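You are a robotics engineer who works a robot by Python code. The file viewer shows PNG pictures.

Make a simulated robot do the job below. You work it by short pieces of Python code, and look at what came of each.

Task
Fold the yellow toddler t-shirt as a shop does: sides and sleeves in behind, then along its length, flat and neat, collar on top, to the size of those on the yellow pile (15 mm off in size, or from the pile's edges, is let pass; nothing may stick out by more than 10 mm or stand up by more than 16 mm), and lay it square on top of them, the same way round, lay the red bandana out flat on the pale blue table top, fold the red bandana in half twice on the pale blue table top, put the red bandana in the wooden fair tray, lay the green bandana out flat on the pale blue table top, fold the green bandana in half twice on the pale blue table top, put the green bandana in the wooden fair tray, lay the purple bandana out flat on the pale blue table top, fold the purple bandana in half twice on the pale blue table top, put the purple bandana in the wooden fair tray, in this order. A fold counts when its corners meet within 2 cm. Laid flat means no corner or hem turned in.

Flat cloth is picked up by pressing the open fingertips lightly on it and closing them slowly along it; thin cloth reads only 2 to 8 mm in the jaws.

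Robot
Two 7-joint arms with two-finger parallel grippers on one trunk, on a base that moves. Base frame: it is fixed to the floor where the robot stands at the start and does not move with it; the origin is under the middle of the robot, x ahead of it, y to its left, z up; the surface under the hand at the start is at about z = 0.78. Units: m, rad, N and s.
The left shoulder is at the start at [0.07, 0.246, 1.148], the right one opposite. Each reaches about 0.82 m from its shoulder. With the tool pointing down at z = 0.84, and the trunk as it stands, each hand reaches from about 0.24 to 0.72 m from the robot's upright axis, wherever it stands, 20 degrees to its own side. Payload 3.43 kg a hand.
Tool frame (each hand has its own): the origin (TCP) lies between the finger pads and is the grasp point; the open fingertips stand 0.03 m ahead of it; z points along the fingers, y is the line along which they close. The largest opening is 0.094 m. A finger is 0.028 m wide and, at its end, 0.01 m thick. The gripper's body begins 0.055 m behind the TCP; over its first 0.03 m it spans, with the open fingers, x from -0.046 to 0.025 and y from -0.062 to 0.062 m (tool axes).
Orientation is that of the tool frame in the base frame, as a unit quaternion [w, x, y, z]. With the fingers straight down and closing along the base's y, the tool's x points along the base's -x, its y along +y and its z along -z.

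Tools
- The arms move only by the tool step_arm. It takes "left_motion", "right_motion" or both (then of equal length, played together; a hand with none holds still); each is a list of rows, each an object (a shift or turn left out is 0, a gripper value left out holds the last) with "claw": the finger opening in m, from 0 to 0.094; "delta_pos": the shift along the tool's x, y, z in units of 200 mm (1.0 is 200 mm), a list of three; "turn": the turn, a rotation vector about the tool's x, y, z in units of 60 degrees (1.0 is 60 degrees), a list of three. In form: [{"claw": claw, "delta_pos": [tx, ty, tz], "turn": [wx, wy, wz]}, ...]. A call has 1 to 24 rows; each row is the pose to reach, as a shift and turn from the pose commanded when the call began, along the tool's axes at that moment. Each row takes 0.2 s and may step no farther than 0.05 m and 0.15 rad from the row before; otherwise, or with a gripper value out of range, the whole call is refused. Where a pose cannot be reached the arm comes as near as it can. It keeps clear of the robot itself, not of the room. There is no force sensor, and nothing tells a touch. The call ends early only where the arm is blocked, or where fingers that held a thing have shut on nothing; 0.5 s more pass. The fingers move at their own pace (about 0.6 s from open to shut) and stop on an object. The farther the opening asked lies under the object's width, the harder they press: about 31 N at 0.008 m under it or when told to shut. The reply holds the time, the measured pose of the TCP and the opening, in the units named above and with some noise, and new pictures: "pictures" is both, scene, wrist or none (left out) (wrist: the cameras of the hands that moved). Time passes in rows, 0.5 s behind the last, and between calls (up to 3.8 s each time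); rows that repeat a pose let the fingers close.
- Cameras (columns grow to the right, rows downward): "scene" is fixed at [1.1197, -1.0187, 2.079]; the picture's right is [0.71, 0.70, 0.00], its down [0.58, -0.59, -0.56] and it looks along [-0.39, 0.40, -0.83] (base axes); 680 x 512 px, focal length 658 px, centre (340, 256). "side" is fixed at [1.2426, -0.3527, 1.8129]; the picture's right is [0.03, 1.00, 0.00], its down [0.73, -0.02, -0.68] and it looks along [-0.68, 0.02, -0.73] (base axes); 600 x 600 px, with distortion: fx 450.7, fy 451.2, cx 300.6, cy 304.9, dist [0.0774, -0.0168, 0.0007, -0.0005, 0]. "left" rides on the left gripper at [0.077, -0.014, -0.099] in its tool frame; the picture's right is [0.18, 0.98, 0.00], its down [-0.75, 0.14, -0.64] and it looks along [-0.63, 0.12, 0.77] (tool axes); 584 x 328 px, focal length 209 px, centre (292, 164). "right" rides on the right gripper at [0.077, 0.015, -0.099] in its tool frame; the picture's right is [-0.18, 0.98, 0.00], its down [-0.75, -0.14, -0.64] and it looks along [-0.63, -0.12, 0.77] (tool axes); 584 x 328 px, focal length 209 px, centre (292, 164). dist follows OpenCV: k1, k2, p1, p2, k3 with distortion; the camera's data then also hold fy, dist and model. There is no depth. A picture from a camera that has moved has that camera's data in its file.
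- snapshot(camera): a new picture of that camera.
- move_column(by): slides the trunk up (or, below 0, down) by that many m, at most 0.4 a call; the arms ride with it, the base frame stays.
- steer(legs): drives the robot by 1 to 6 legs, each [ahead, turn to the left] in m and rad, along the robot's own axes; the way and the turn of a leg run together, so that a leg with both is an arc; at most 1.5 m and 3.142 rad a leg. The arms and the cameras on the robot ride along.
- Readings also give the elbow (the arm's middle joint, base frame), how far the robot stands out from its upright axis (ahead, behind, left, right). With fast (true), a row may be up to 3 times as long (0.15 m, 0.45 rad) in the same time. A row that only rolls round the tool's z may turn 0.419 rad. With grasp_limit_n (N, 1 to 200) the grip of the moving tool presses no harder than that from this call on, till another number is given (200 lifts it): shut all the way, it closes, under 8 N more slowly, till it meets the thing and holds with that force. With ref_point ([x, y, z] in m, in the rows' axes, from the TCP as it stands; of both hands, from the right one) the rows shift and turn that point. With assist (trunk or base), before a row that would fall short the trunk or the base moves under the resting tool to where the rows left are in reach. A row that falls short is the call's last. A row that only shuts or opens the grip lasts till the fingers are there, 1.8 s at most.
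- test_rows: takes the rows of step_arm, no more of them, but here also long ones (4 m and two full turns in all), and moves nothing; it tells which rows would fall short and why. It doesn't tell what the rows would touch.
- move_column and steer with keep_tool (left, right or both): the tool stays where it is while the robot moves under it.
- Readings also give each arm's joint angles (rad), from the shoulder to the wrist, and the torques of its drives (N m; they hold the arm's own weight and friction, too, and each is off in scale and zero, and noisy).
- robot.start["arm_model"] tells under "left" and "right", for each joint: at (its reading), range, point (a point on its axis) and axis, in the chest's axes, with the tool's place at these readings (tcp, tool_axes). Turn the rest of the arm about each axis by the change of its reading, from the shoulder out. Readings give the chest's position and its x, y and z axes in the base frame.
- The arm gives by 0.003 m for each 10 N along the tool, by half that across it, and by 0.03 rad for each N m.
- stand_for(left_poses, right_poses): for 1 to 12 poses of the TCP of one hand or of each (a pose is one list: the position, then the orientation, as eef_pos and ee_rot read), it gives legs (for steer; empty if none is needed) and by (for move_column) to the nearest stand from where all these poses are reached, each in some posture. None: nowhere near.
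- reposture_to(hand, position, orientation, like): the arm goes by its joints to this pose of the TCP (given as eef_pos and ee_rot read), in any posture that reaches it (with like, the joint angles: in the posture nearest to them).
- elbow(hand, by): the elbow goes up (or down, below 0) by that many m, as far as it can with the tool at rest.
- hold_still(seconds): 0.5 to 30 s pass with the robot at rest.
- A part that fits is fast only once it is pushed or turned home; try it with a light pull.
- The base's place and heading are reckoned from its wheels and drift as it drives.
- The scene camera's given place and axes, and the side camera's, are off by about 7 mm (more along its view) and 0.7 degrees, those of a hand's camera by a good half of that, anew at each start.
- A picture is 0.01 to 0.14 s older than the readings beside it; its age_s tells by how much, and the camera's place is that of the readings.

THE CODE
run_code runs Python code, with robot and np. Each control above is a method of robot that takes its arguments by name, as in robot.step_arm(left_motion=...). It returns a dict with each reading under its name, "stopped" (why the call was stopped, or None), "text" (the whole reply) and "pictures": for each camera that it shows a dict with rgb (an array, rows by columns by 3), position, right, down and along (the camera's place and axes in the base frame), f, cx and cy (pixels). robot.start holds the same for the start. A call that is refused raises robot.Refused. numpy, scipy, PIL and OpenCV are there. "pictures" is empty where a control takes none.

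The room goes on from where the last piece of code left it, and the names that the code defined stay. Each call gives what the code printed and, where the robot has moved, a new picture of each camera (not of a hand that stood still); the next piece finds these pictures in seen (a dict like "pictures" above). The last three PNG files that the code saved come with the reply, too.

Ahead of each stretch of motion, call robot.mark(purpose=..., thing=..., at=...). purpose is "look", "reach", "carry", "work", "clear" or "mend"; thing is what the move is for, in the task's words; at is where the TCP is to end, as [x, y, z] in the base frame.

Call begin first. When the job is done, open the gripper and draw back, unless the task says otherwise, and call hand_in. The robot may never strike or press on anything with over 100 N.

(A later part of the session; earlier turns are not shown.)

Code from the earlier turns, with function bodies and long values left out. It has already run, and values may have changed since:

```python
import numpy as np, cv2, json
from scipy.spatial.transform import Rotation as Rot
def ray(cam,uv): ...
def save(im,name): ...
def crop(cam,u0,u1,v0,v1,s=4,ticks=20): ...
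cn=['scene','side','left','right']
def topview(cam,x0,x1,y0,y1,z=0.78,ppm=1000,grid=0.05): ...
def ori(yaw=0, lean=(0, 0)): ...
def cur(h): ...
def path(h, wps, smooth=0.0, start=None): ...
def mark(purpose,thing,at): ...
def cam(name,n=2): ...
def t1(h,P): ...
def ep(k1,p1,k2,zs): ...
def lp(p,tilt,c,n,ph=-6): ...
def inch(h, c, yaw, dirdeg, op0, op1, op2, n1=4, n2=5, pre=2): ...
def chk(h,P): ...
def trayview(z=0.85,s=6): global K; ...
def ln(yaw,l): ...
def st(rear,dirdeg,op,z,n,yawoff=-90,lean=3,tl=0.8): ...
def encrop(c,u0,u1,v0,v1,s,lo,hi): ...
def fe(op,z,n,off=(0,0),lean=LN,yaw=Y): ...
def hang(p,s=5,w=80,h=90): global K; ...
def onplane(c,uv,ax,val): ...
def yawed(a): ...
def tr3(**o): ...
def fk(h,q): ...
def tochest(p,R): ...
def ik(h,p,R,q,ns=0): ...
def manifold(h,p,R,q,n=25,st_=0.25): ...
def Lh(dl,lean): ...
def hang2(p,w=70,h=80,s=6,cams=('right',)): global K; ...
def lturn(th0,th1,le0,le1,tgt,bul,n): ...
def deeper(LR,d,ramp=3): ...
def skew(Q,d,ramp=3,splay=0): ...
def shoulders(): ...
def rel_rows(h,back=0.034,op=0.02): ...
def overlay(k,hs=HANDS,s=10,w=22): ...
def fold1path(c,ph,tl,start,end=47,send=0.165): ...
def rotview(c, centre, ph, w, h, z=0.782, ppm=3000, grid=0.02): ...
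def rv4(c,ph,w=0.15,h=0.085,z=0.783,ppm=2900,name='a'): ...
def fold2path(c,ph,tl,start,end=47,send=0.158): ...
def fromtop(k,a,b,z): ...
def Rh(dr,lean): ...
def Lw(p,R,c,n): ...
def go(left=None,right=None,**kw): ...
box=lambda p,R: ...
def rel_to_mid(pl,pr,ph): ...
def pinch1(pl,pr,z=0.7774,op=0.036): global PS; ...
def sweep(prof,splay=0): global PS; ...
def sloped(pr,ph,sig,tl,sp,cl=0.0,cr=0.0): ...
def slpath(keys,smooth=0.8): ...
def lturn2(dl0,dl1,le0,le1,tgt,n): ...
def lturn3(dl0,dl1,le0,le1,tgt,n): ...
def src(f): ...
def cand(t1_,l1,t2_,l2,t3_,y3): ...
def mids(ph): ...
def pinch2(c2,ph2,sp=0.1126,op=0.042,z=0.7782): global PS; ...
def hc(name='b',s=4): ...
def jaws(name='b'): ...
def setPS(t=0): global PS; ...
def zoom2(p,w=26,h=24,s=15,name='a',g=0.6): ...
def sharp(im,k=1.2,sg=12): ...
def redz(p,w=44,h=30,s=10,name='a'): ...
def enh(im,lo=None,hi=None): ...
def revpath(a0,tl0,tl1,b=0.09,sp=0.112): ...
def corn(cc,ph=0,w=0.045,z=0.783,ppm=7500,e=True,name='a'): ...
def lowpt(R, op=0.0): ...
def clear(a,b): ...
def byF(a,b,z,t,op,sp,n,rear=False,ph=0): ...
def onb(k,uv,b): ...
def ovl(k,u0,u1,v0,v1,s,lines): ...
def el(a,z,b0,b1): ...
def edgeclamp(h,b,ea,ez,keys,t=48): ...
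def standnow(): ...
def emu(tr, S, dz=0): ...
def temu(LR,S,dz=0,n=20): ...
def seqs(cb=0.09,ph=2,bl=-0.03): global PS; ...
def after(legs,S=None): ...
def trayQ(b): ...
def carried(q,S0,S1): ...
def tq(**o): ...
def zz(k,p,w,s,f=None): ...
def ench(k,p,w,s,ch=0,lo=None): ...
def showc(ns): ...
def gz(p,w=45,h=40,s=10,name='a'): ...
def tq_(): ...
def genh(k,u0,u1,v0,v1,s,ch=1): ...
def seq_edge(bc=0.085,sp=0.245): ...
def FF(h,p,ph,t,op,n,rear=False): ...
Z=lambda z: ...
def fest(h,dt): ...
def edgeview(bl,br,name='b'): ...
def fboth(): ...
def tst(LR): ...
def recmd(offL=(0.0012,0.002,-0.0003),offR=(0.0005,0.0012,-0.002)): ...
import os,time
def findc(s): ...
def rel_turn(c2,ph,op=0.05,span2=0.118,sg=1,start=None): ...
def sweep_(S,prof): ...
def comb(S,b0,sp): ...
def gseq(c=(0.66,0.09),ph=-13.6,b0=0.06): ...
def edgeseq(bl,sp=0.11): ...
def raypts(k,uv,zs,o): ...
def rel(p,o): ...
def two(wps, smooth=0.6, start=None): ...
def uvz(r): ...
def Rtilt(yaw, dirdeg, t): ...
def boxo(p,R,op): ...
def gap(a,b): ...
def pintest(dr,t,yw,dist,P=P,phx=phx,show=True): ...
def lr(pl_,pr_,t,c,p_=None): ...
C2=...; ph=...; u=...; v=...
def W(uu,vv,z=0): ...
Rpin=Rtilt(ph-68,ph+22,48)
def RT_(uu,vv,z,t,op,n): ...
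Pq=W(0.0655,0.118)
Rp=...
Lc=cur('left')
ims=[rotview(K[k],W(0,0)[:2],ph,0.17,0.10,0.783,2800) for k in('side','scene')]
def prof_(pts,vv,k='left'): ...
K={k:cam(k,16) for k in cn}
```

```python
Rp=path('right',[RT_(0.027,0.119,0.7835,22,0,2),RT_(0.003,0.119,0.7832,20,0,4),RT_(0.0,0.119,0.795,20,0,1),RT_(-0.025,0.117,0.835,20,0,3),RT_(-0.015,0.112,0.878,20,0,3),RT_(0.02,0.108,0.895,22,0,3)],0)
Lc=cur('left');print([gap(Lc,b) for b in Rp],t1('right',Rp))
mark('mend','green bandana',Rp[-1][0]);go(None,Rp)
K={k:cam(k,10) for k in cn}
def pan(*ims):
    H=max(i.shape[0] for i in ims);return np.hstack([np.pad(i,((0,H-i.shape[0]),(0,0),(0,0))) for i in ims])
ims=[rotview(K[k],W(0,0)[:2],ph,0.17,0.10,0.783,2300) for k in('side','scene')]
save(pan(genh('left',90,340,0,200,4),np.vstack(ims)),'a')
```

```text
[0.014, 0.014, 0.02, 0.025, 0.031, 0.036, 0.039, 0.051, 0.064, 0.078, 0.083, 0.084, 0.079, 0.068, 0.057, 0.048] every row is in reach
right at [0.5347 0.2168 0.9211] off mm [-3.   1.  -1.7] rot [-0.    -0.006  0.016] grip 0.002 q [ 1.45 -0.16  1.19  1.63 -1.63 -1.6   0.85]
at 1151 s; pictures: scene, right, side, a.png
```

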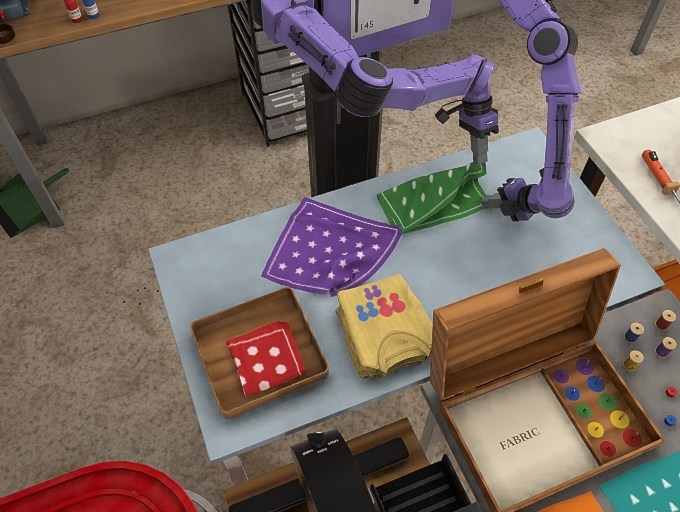

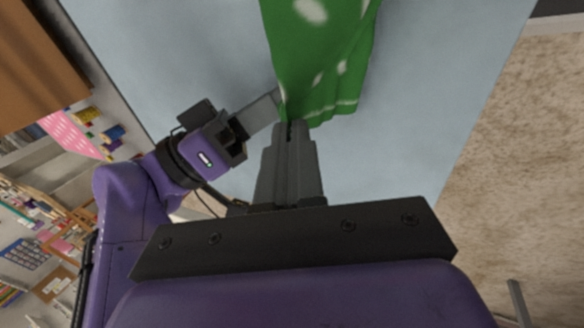

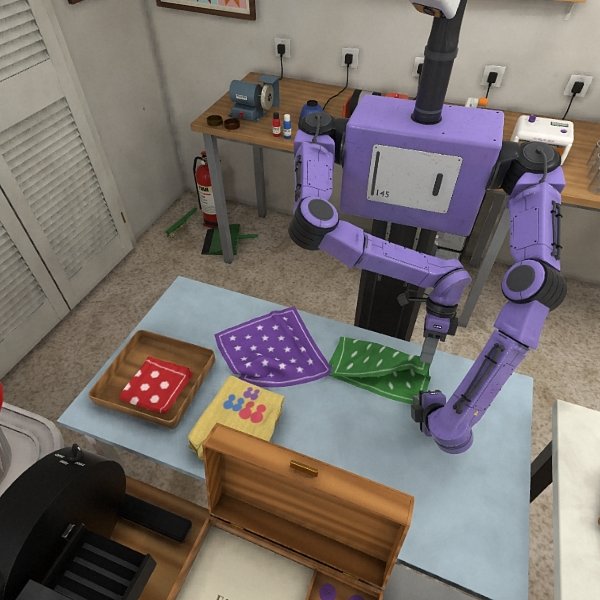

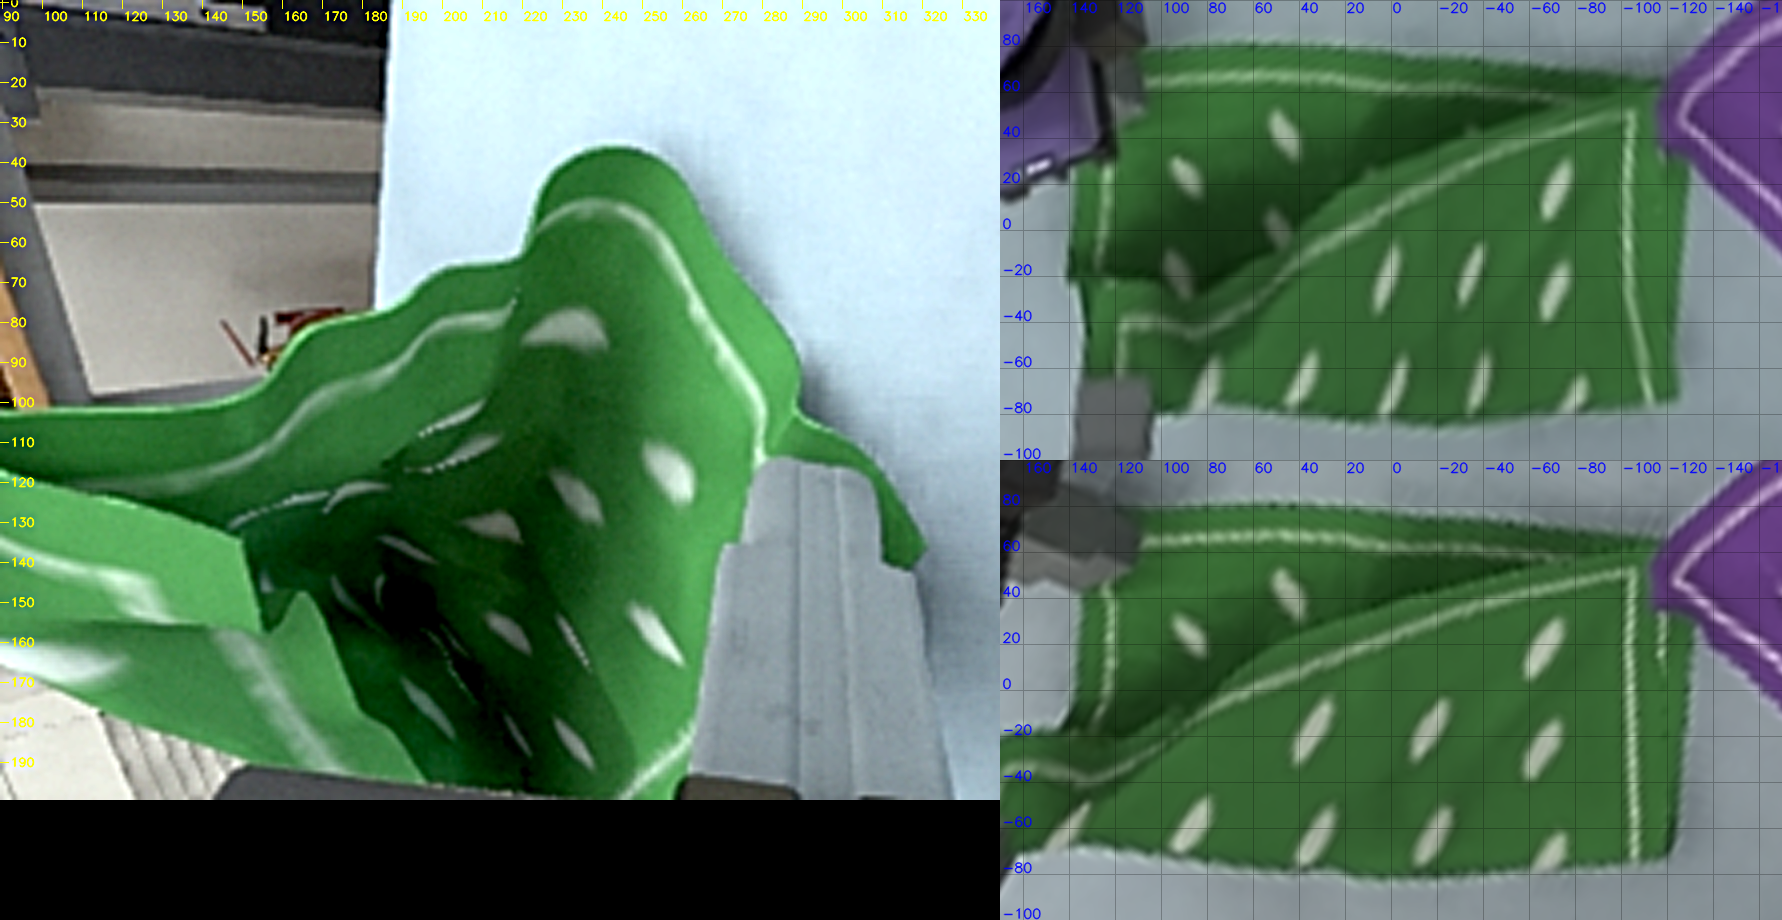

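```python
Rp=path('right',[RT_(0.020,0.113,0.865,22,0,2),RT_(0.019,0.119,0.825,22,0,3),RT_(0.020,0.122,0.797,22,0,3)],0.5)
print([gap(Lc,b) for b in Rp],t1('right',Rp))
mark('mend','green bandana',Rp[-1][0]);go(None,Rp)
K={k:cam(k,10) for k in cn}
ims=[rotview(K[k],W(0,0)[:2],ph,0.17,0.10,0.783,2300) for k in('side','scene')]
save(pan(genh('left',180,335,0,150,6),np.vstack(ims)),'a')
```

```text
[0.046, 0.049, 0.05, 0.045, 0.037, 0.032, 0.026, 0.02] every row is in reach
right at [0.5346 0.2309 0.8226] off mm [-2.6  1.2 -2.2] rot [-0.002 -0.008  0.017] grip 0.002 q [ 1.24 -0.27  1.04  1.35 -1.82 -1.42  0.77]
at 1153 s; pictures: scene, right, side, a.png
```

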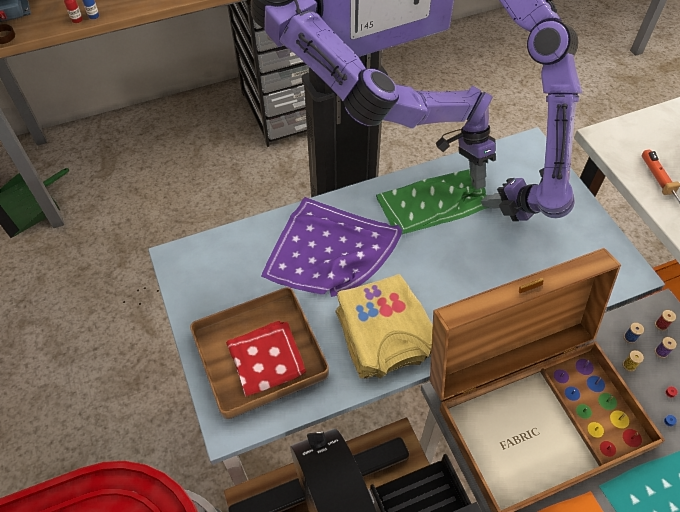

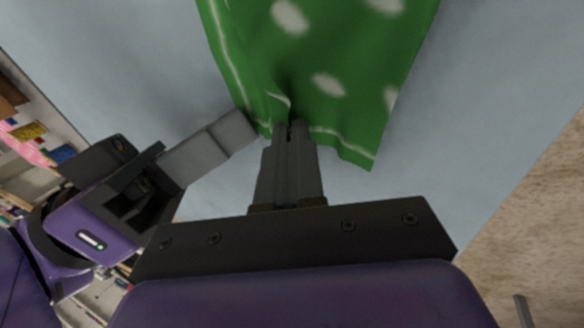

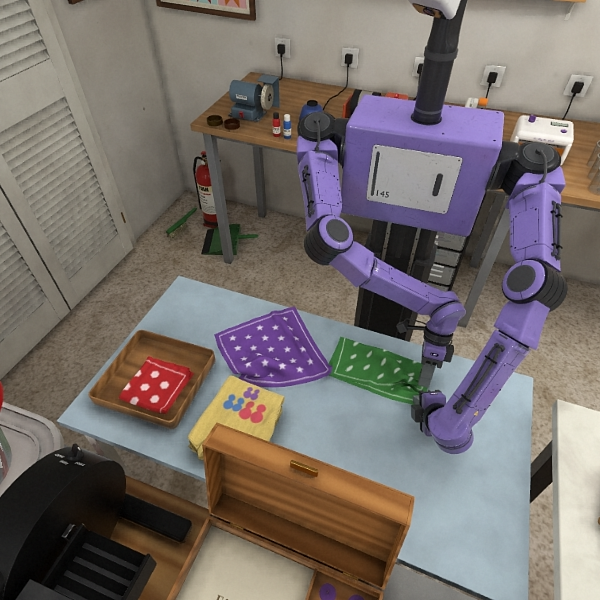

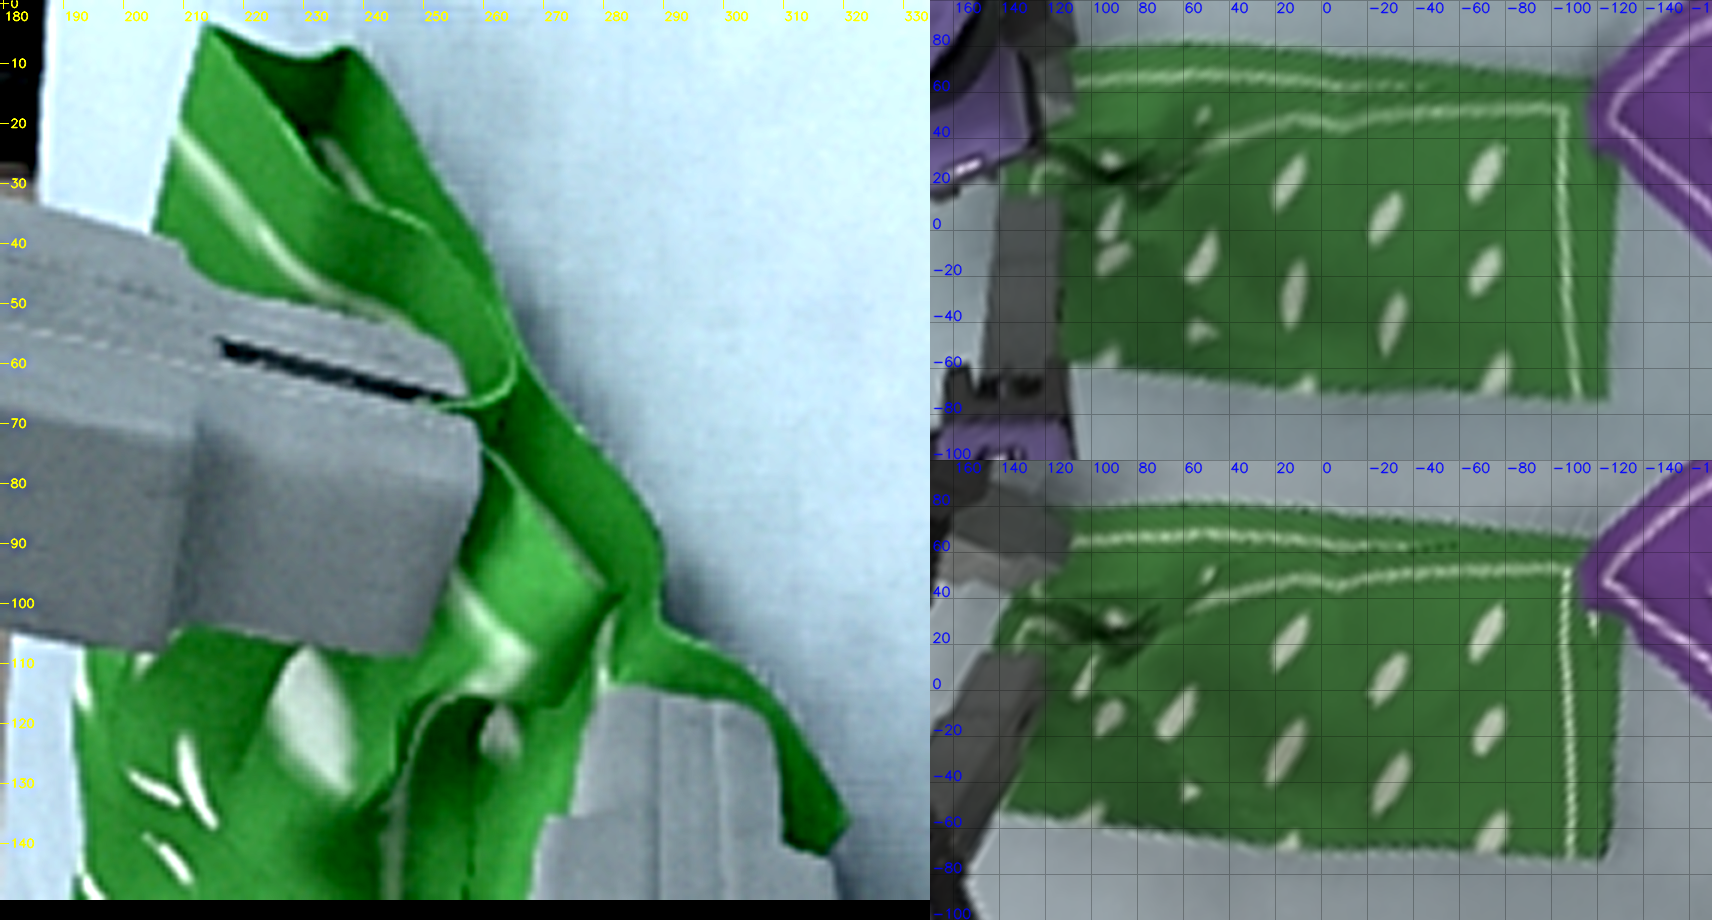

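```python
lo=[(213.5,4),(222,7.5),(231,9),(238,7),(244,15),(251,28),(260,41),(265,57),(272,68),(284,80),(290,92),(289,102),(297,107),(306,113),(313,126),(321,137)]
for vv in(0.138,0.141):
    p=prof_(lo,vv);print(vv,p);p=np.array(p);print(np.round(np.cumsum(np.linalg.norm(np.diff(p,axis=0),axis=1))))
tp=[(213.5,4),(225,19),(236,32),(250,37),(261,48),(265,60),(261,66),(256,67)]
p=prof_(tp,0.138);print(p);p=np.array(p);print(np.round(np.cumsum(np.linalg.norm(np.diff(p,axis=0),axis=1))))
print(prof_([(260,74),(283,99)],0.137))
save(pan(genh('right',180,400,0,180,5),sharp(crop(K['scene'],430,500,165,220,13,10),1.0,13)),'a')
```

```text
0.138 [(-46, 15.5), (-43, 10.3), (-43, 3.0), (-47, -5.4), (-37, -5.4), (-22, -2.7), (-7, -2.0), (10, 4.2), (20, 5.1), (32, 2.4), (43, 4.8), (51, 11.4), (56, 8.0), (62, 4.3), (72, 6.3), (81, 6.4)]
[  6.  13.  23.  33.  48.  63.  81.  91. 103. 115. 125. 131. 138. 148.
 157.]
0.141 [(-40, 18.7), (-37, 13.7), (-37, 6.6), (-41, -1.4), (-32, -1.4), (-17, 1.2), (-3, 1.8), (13, 7.8), (24, 8.7), (35, 6.1), (46, 8.4), (53, 14.8), (58, 11.5), (63, 7.9), (74, 9.9), (82, 9.9)]
[  6.  13.  22.  31.  46.  60.  77.  88. 100. 111. 120. 126. 132. 144.
 152.]
[(-46, 15.5), (-29, 14.9), (-16, 13.4), (-11, 4.4), (0, 1.8), (12, 6.1), (18, 13.0), (19, 17.5)]
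[17. 30. 40. 52. 64. 74. 78.]
[(24, 17.2), (47, 13.2)]
at 1153 s; pictures: none, as the robot has not moved
```

View /workdir/runs/start0/a.png

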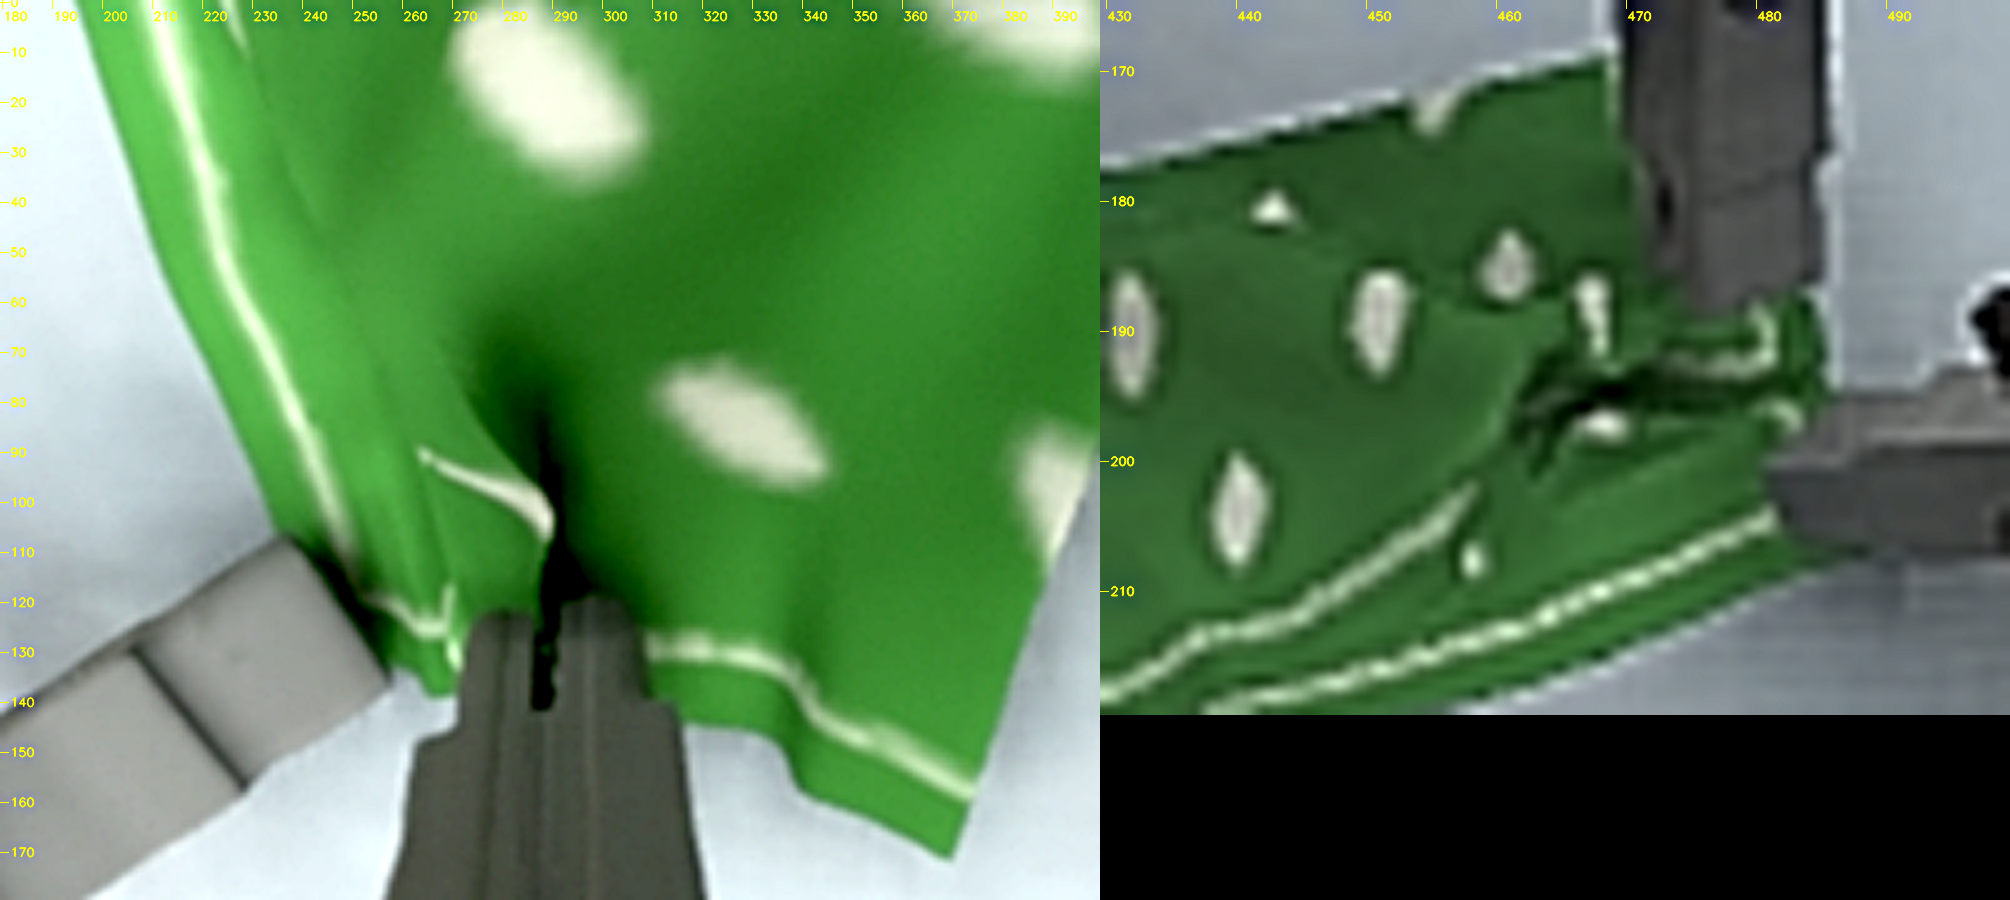

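```python
Rp=path('right',[RT_(0.022,0.139,0.803,30,0,3),RT_(0.022,0.139,0.792,32,0,2),RT_(0.026,0.123,0.7875,30,0,3)],0)
print([gap(Lc,b) for b in Rp],t1('right',Rp))
mark('mend','green bandana',Rp[-1][0]);go(None,Rp)
K={k:cam(k,10) for k in cn}
ims=[rotview(K[k],W(0,0)[:2],ph,0.17,0.10,0.783,2300) for k in('side','scene')]
save(pan(genh('left',180,335,0,150,6),np.vstack(ims)),'c')
```

```text
[0.021, 0.023, 0.023, 0.02, 0.018, 0.017, 0.015, 0.013] every row is in reach
right at [0.5368 0.2318 0.812 ] off mm [-2.6  0.9 -1.5] rot [ 0.    -0.01   0.016] grip 0.002 q [ 1.12 -0.26  1.06  1.33 -2.03 -1.54  0.86]
at 1156 s; pictures: scene, right, side, c.png
```

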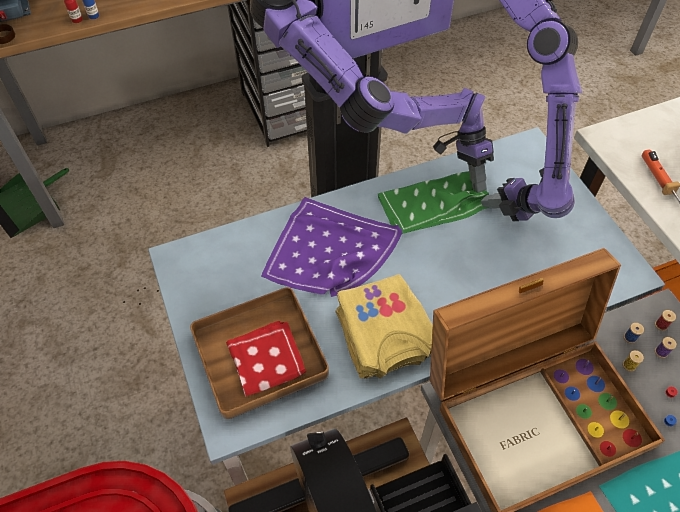

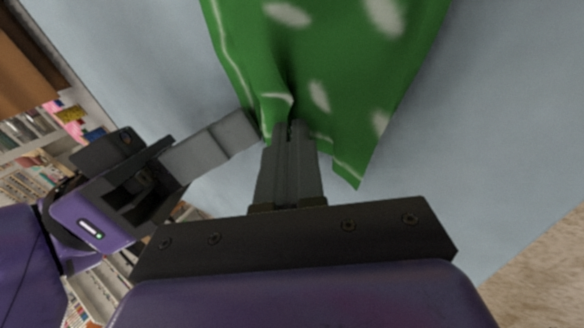

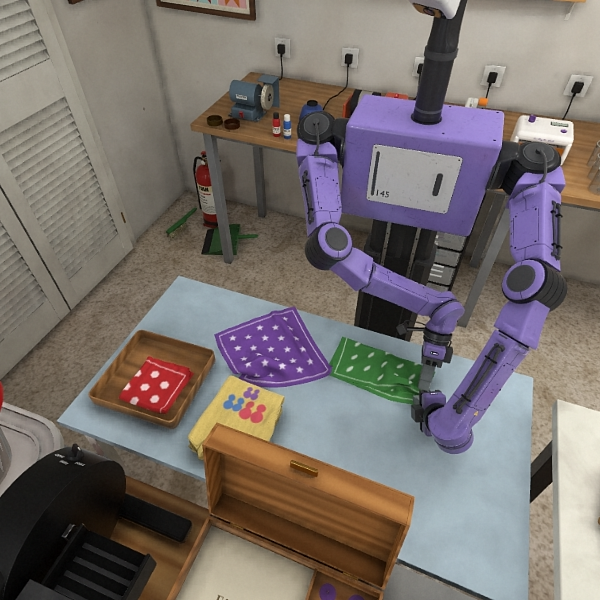

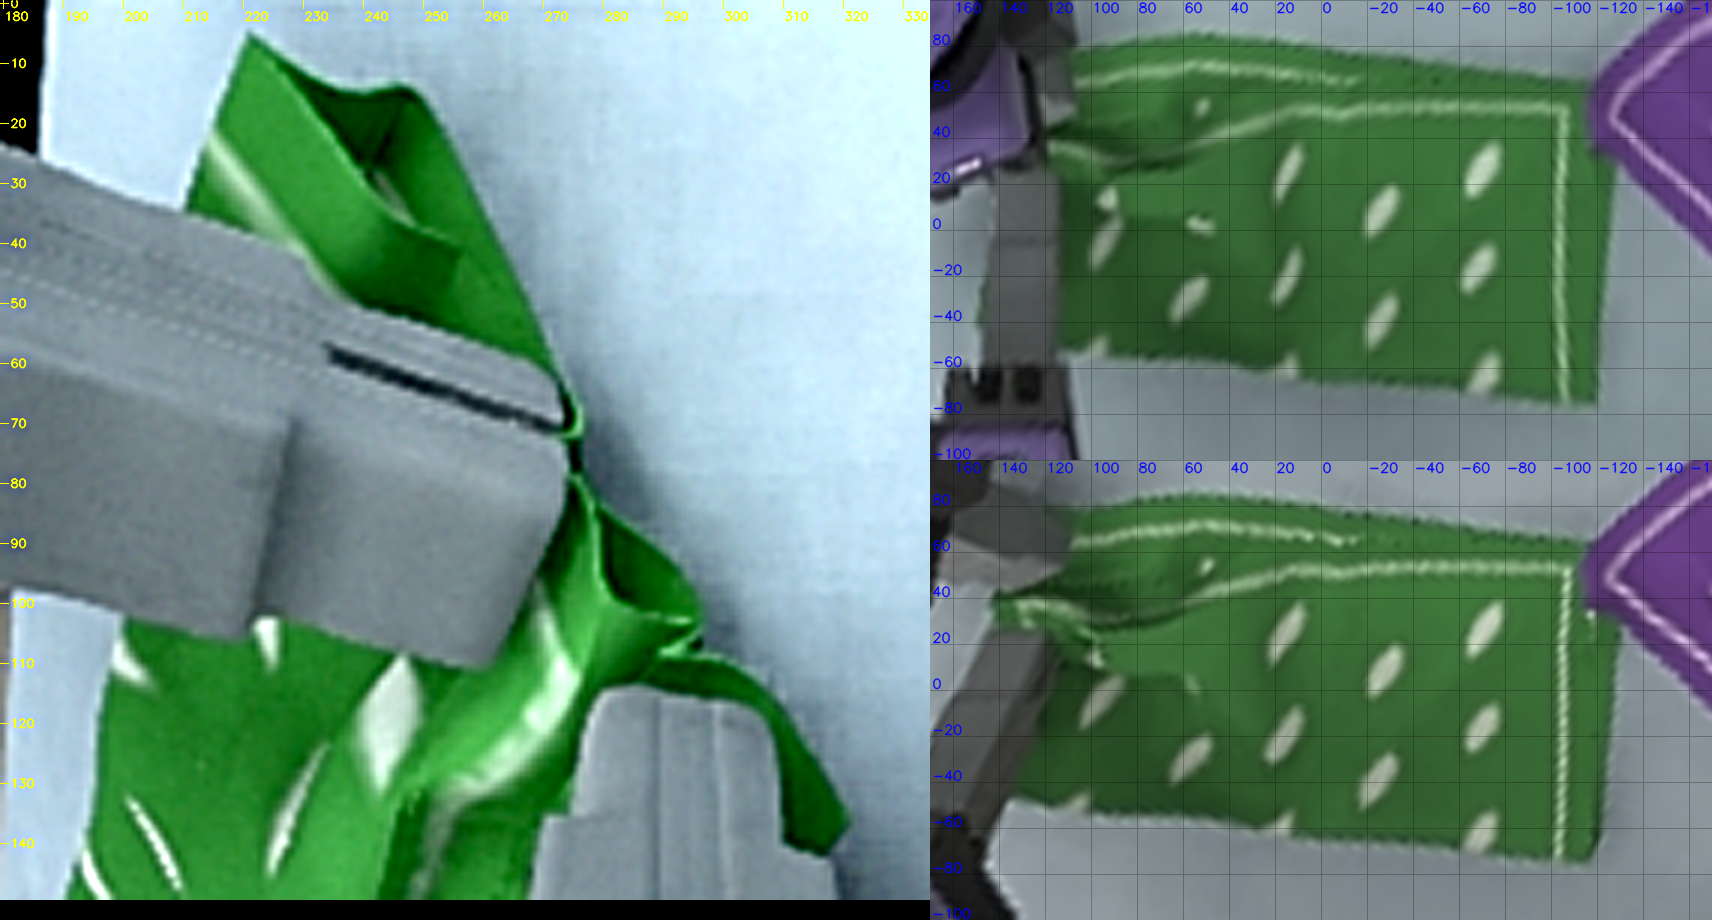

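```python
def zt(t,zc):
    R=Rot.from_rotvec(-v*np.radians(t)).as_matrix()@ori(ph+90);return zc-lowpt(R)[2]
print(zt(30,0.7805),zt(20,0.7805))
Rp=path('right',[RT_(0.026,0.123,zt(30,0.7805),30,0,2),RT_(0.010,0.122,zt(20,0.7803),20,0,4)],0)
mark('mend','green bandana',Rp[-1][0]);go(None,Rp)
K={k:cam(k,10) for k in cn}
ims=[rotview(K[k],W(0,0)[:2],ph,0.17,0.10,0.783,2300) for k in('side','scene')]
save(pan(genh('left',180,335,0,150,6),np.vstack(ims)),'a')
```

```text
0.7844019237886467 0.7830750631409219
right at [0.5268 0.2304 0.8124] off mm [-1.4  0.9  1.3] rot [-0.001 -0.018  0.017] grip 0.002 q [ 1.11 -0.23  1.14  1.33 -1.91 -1.5   0.72]
at 1157 s; pictures: scene, right, side, a.png
```

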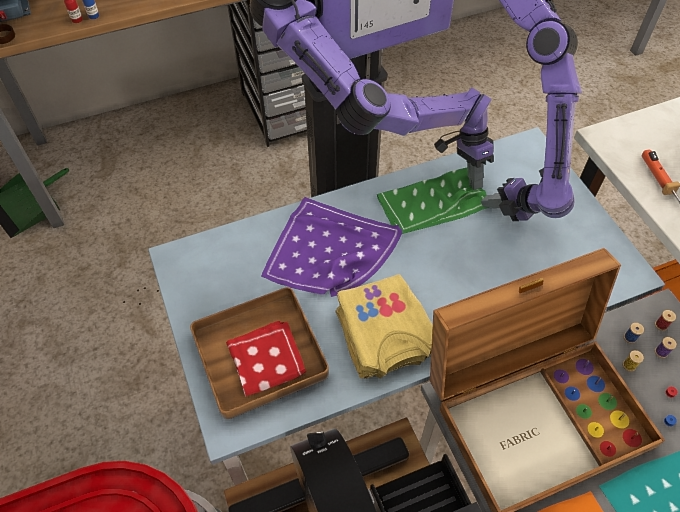

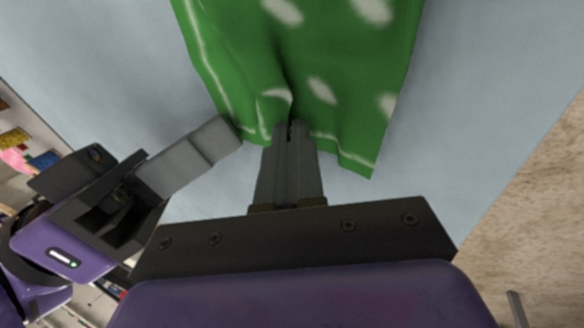

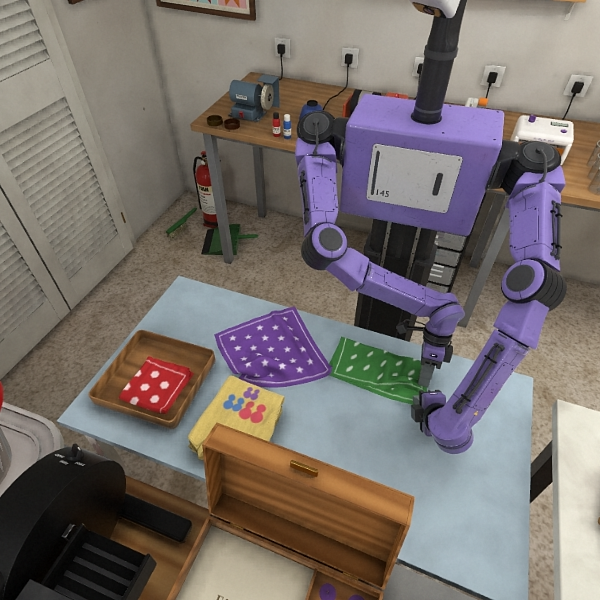

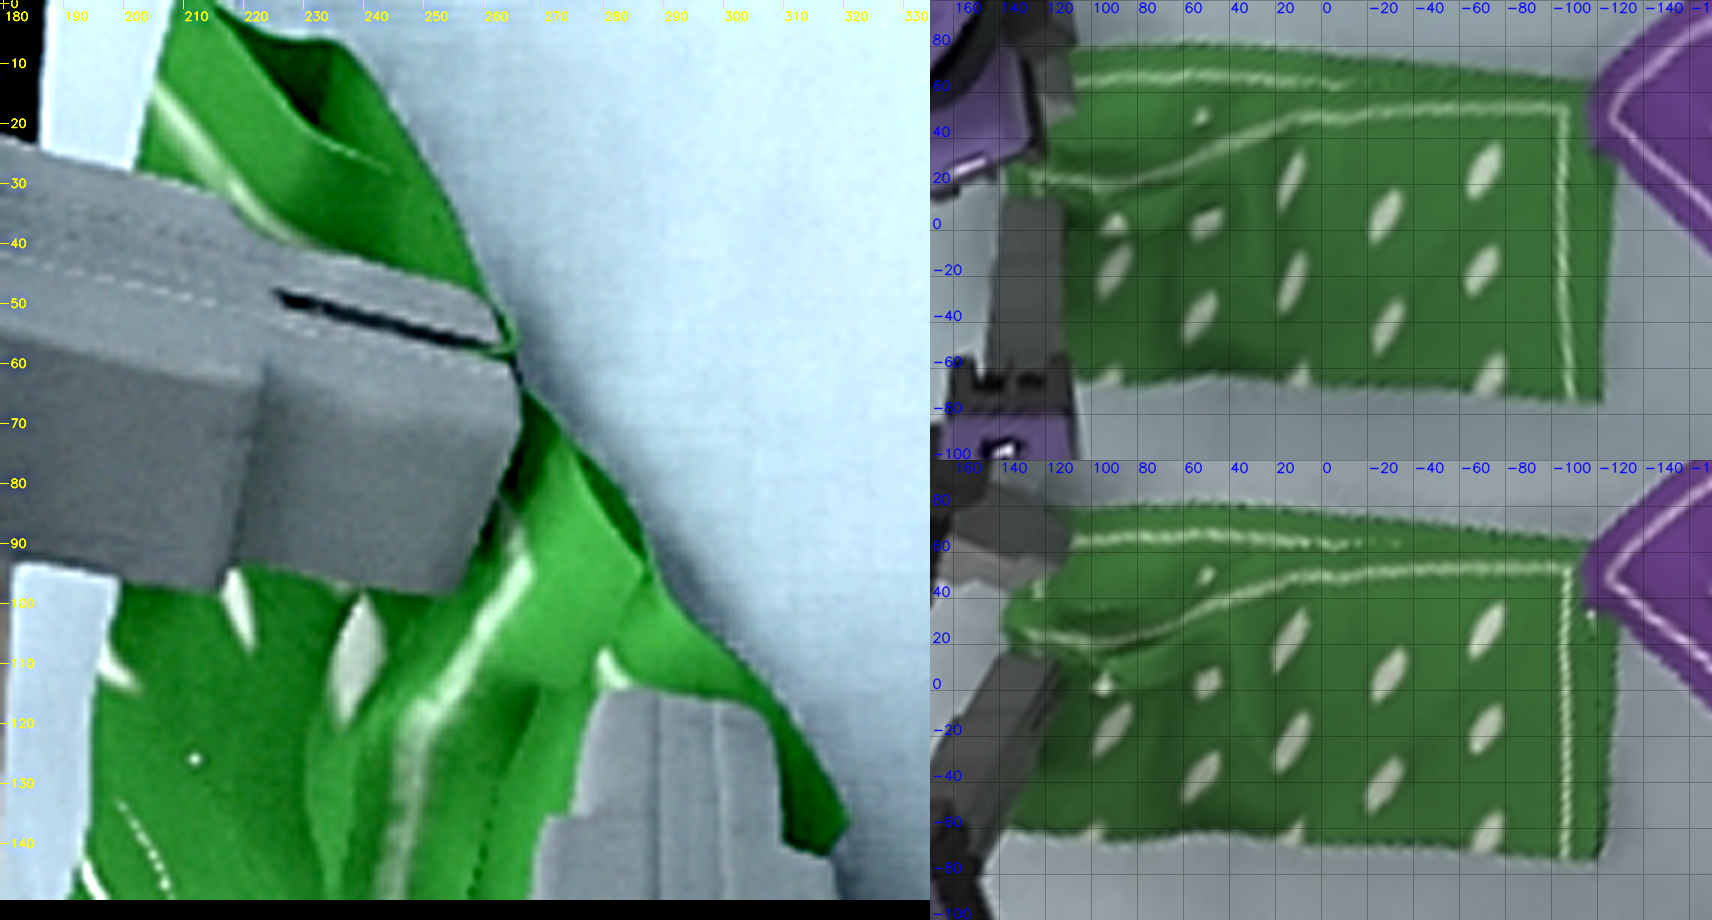

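```python
z=0.7800
Rw=[(None,None,None,3),RT_(0.008,0.122,z,0,0,4)]
for i in range(1,5):Rw.append(RT_(0.008+0.009*i/4,0.122,z,0,0.002+0.018*i/4,1))
Rw.append(RT_(0.017,0.122,z,0,0.020,1))
n=8
for i in range(1,n+1):Rw.append(RT_(0.017-0.031*i/n,0.122,z,0,0.020+0.062*max(i-0.6,0)/(n-0.6),1))
Rw.append((None,None,None,2))
Rp=path('right',Rw,0)
Lp=path('left',[Lw(Pq+0.001*u+Z(0.788)-lowpt(Rpin),Rpin,0.0,2),Lw(Pq+0.022*u+0.006*v+Z(0.796)-lowpt(Rpin),Rpin,0.0,3),(None,None,None,17)],0)
print([gap(a,b) for a,b in zip(Lp,Rp)]);s=tst((Lp,Rp));print(s)
if 'every' in s:
    mark('mend','green bandana',Rp[-1][0]);go(Lp,Rp)
    K={k:cam(k,8) for k in cn}
    rv4(W(0.0,0.06)[:2],ph,w=0.11,h=0.10,z=0.7815,ppm=3800,name='c')
```

```text
[0.031, 0.033, 0.04, 0.042, 0.042, 0.032, 0.024, 0.022, 0.02, 0.018, 0.016, 0.016, 0.02, 0.023, 0.026, 0.028, 0.028, 0.028, 0.027, 0.027, 0.027, 0.027]
every row is in reach
left at [0.6317 0.2429 0.8225] off mm [1.8 2.2 0.2] rot [ 0.004 -0.007  0.005] grip 0.0 q [ 1.31  0.18  0.72  0.68  0.15 -1.83 -0.47]
right at [0.5141 0.2294 0.811 ] off mm [-0.4  0.5  1. ] rot [ 0.002 -0.001  0.017] grip 0.0818 q [ 1.07 -0.2   1.28  1.21 -1.56 -1.48  0.4 ]
at 1162 s; pictures: scene, right, left, side, c.png
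```

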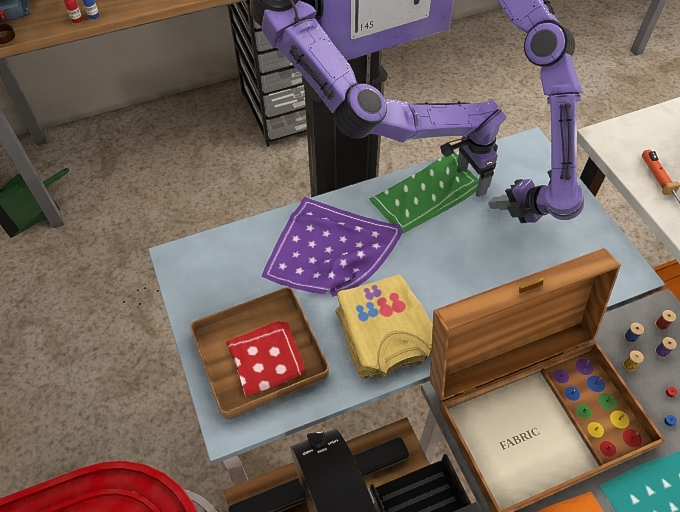

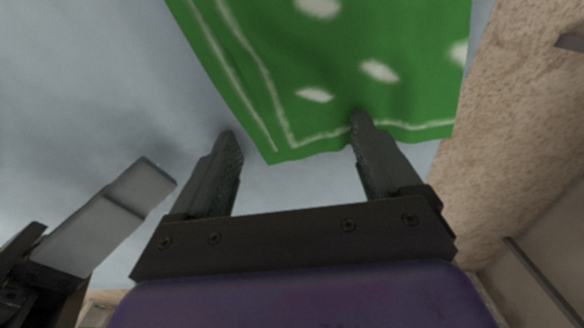

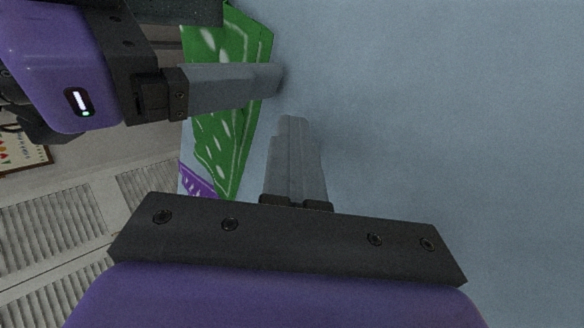

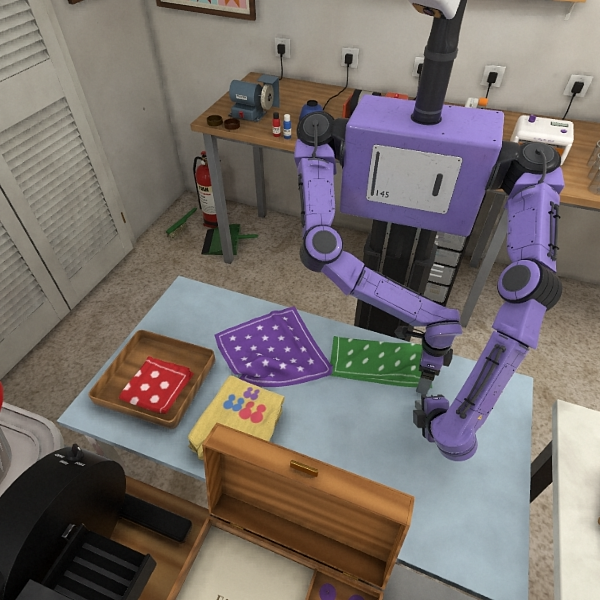

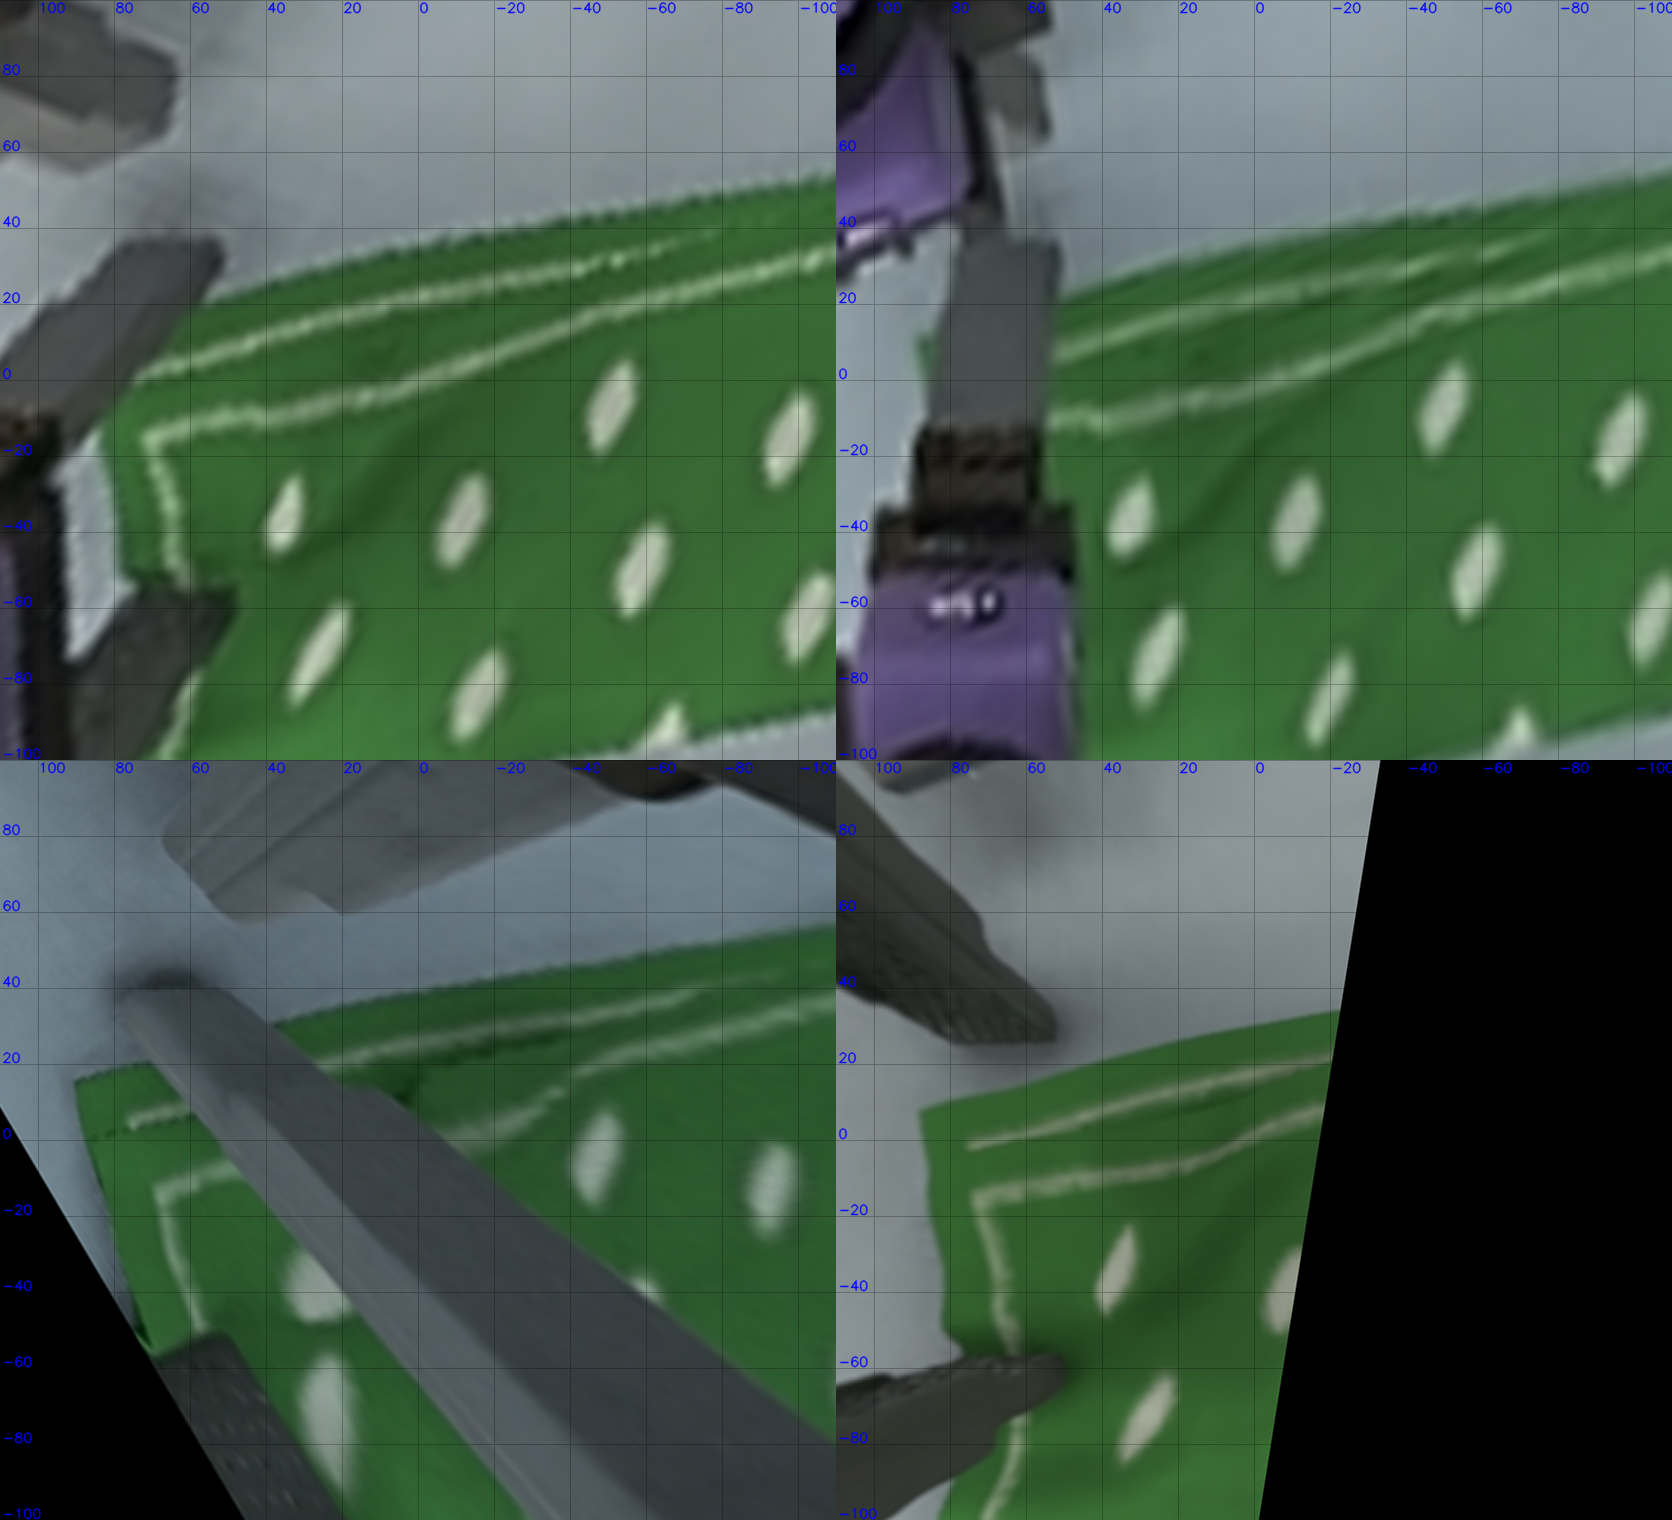

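```python
K={k:cam(k,10) for k in cn}
ims=[topview(K[k],0.38,0.66,-0.08,0.30,0.782,2500,0.02) for k in('side','scene')]
save(np.vstack([np.hstack(ims),pan(genh('right',240,500,40,180,5),np.zeros((10,1900-1300,3),np.uint8))]),'a')
```

```text
at 1162 s; pictures: a.png
```

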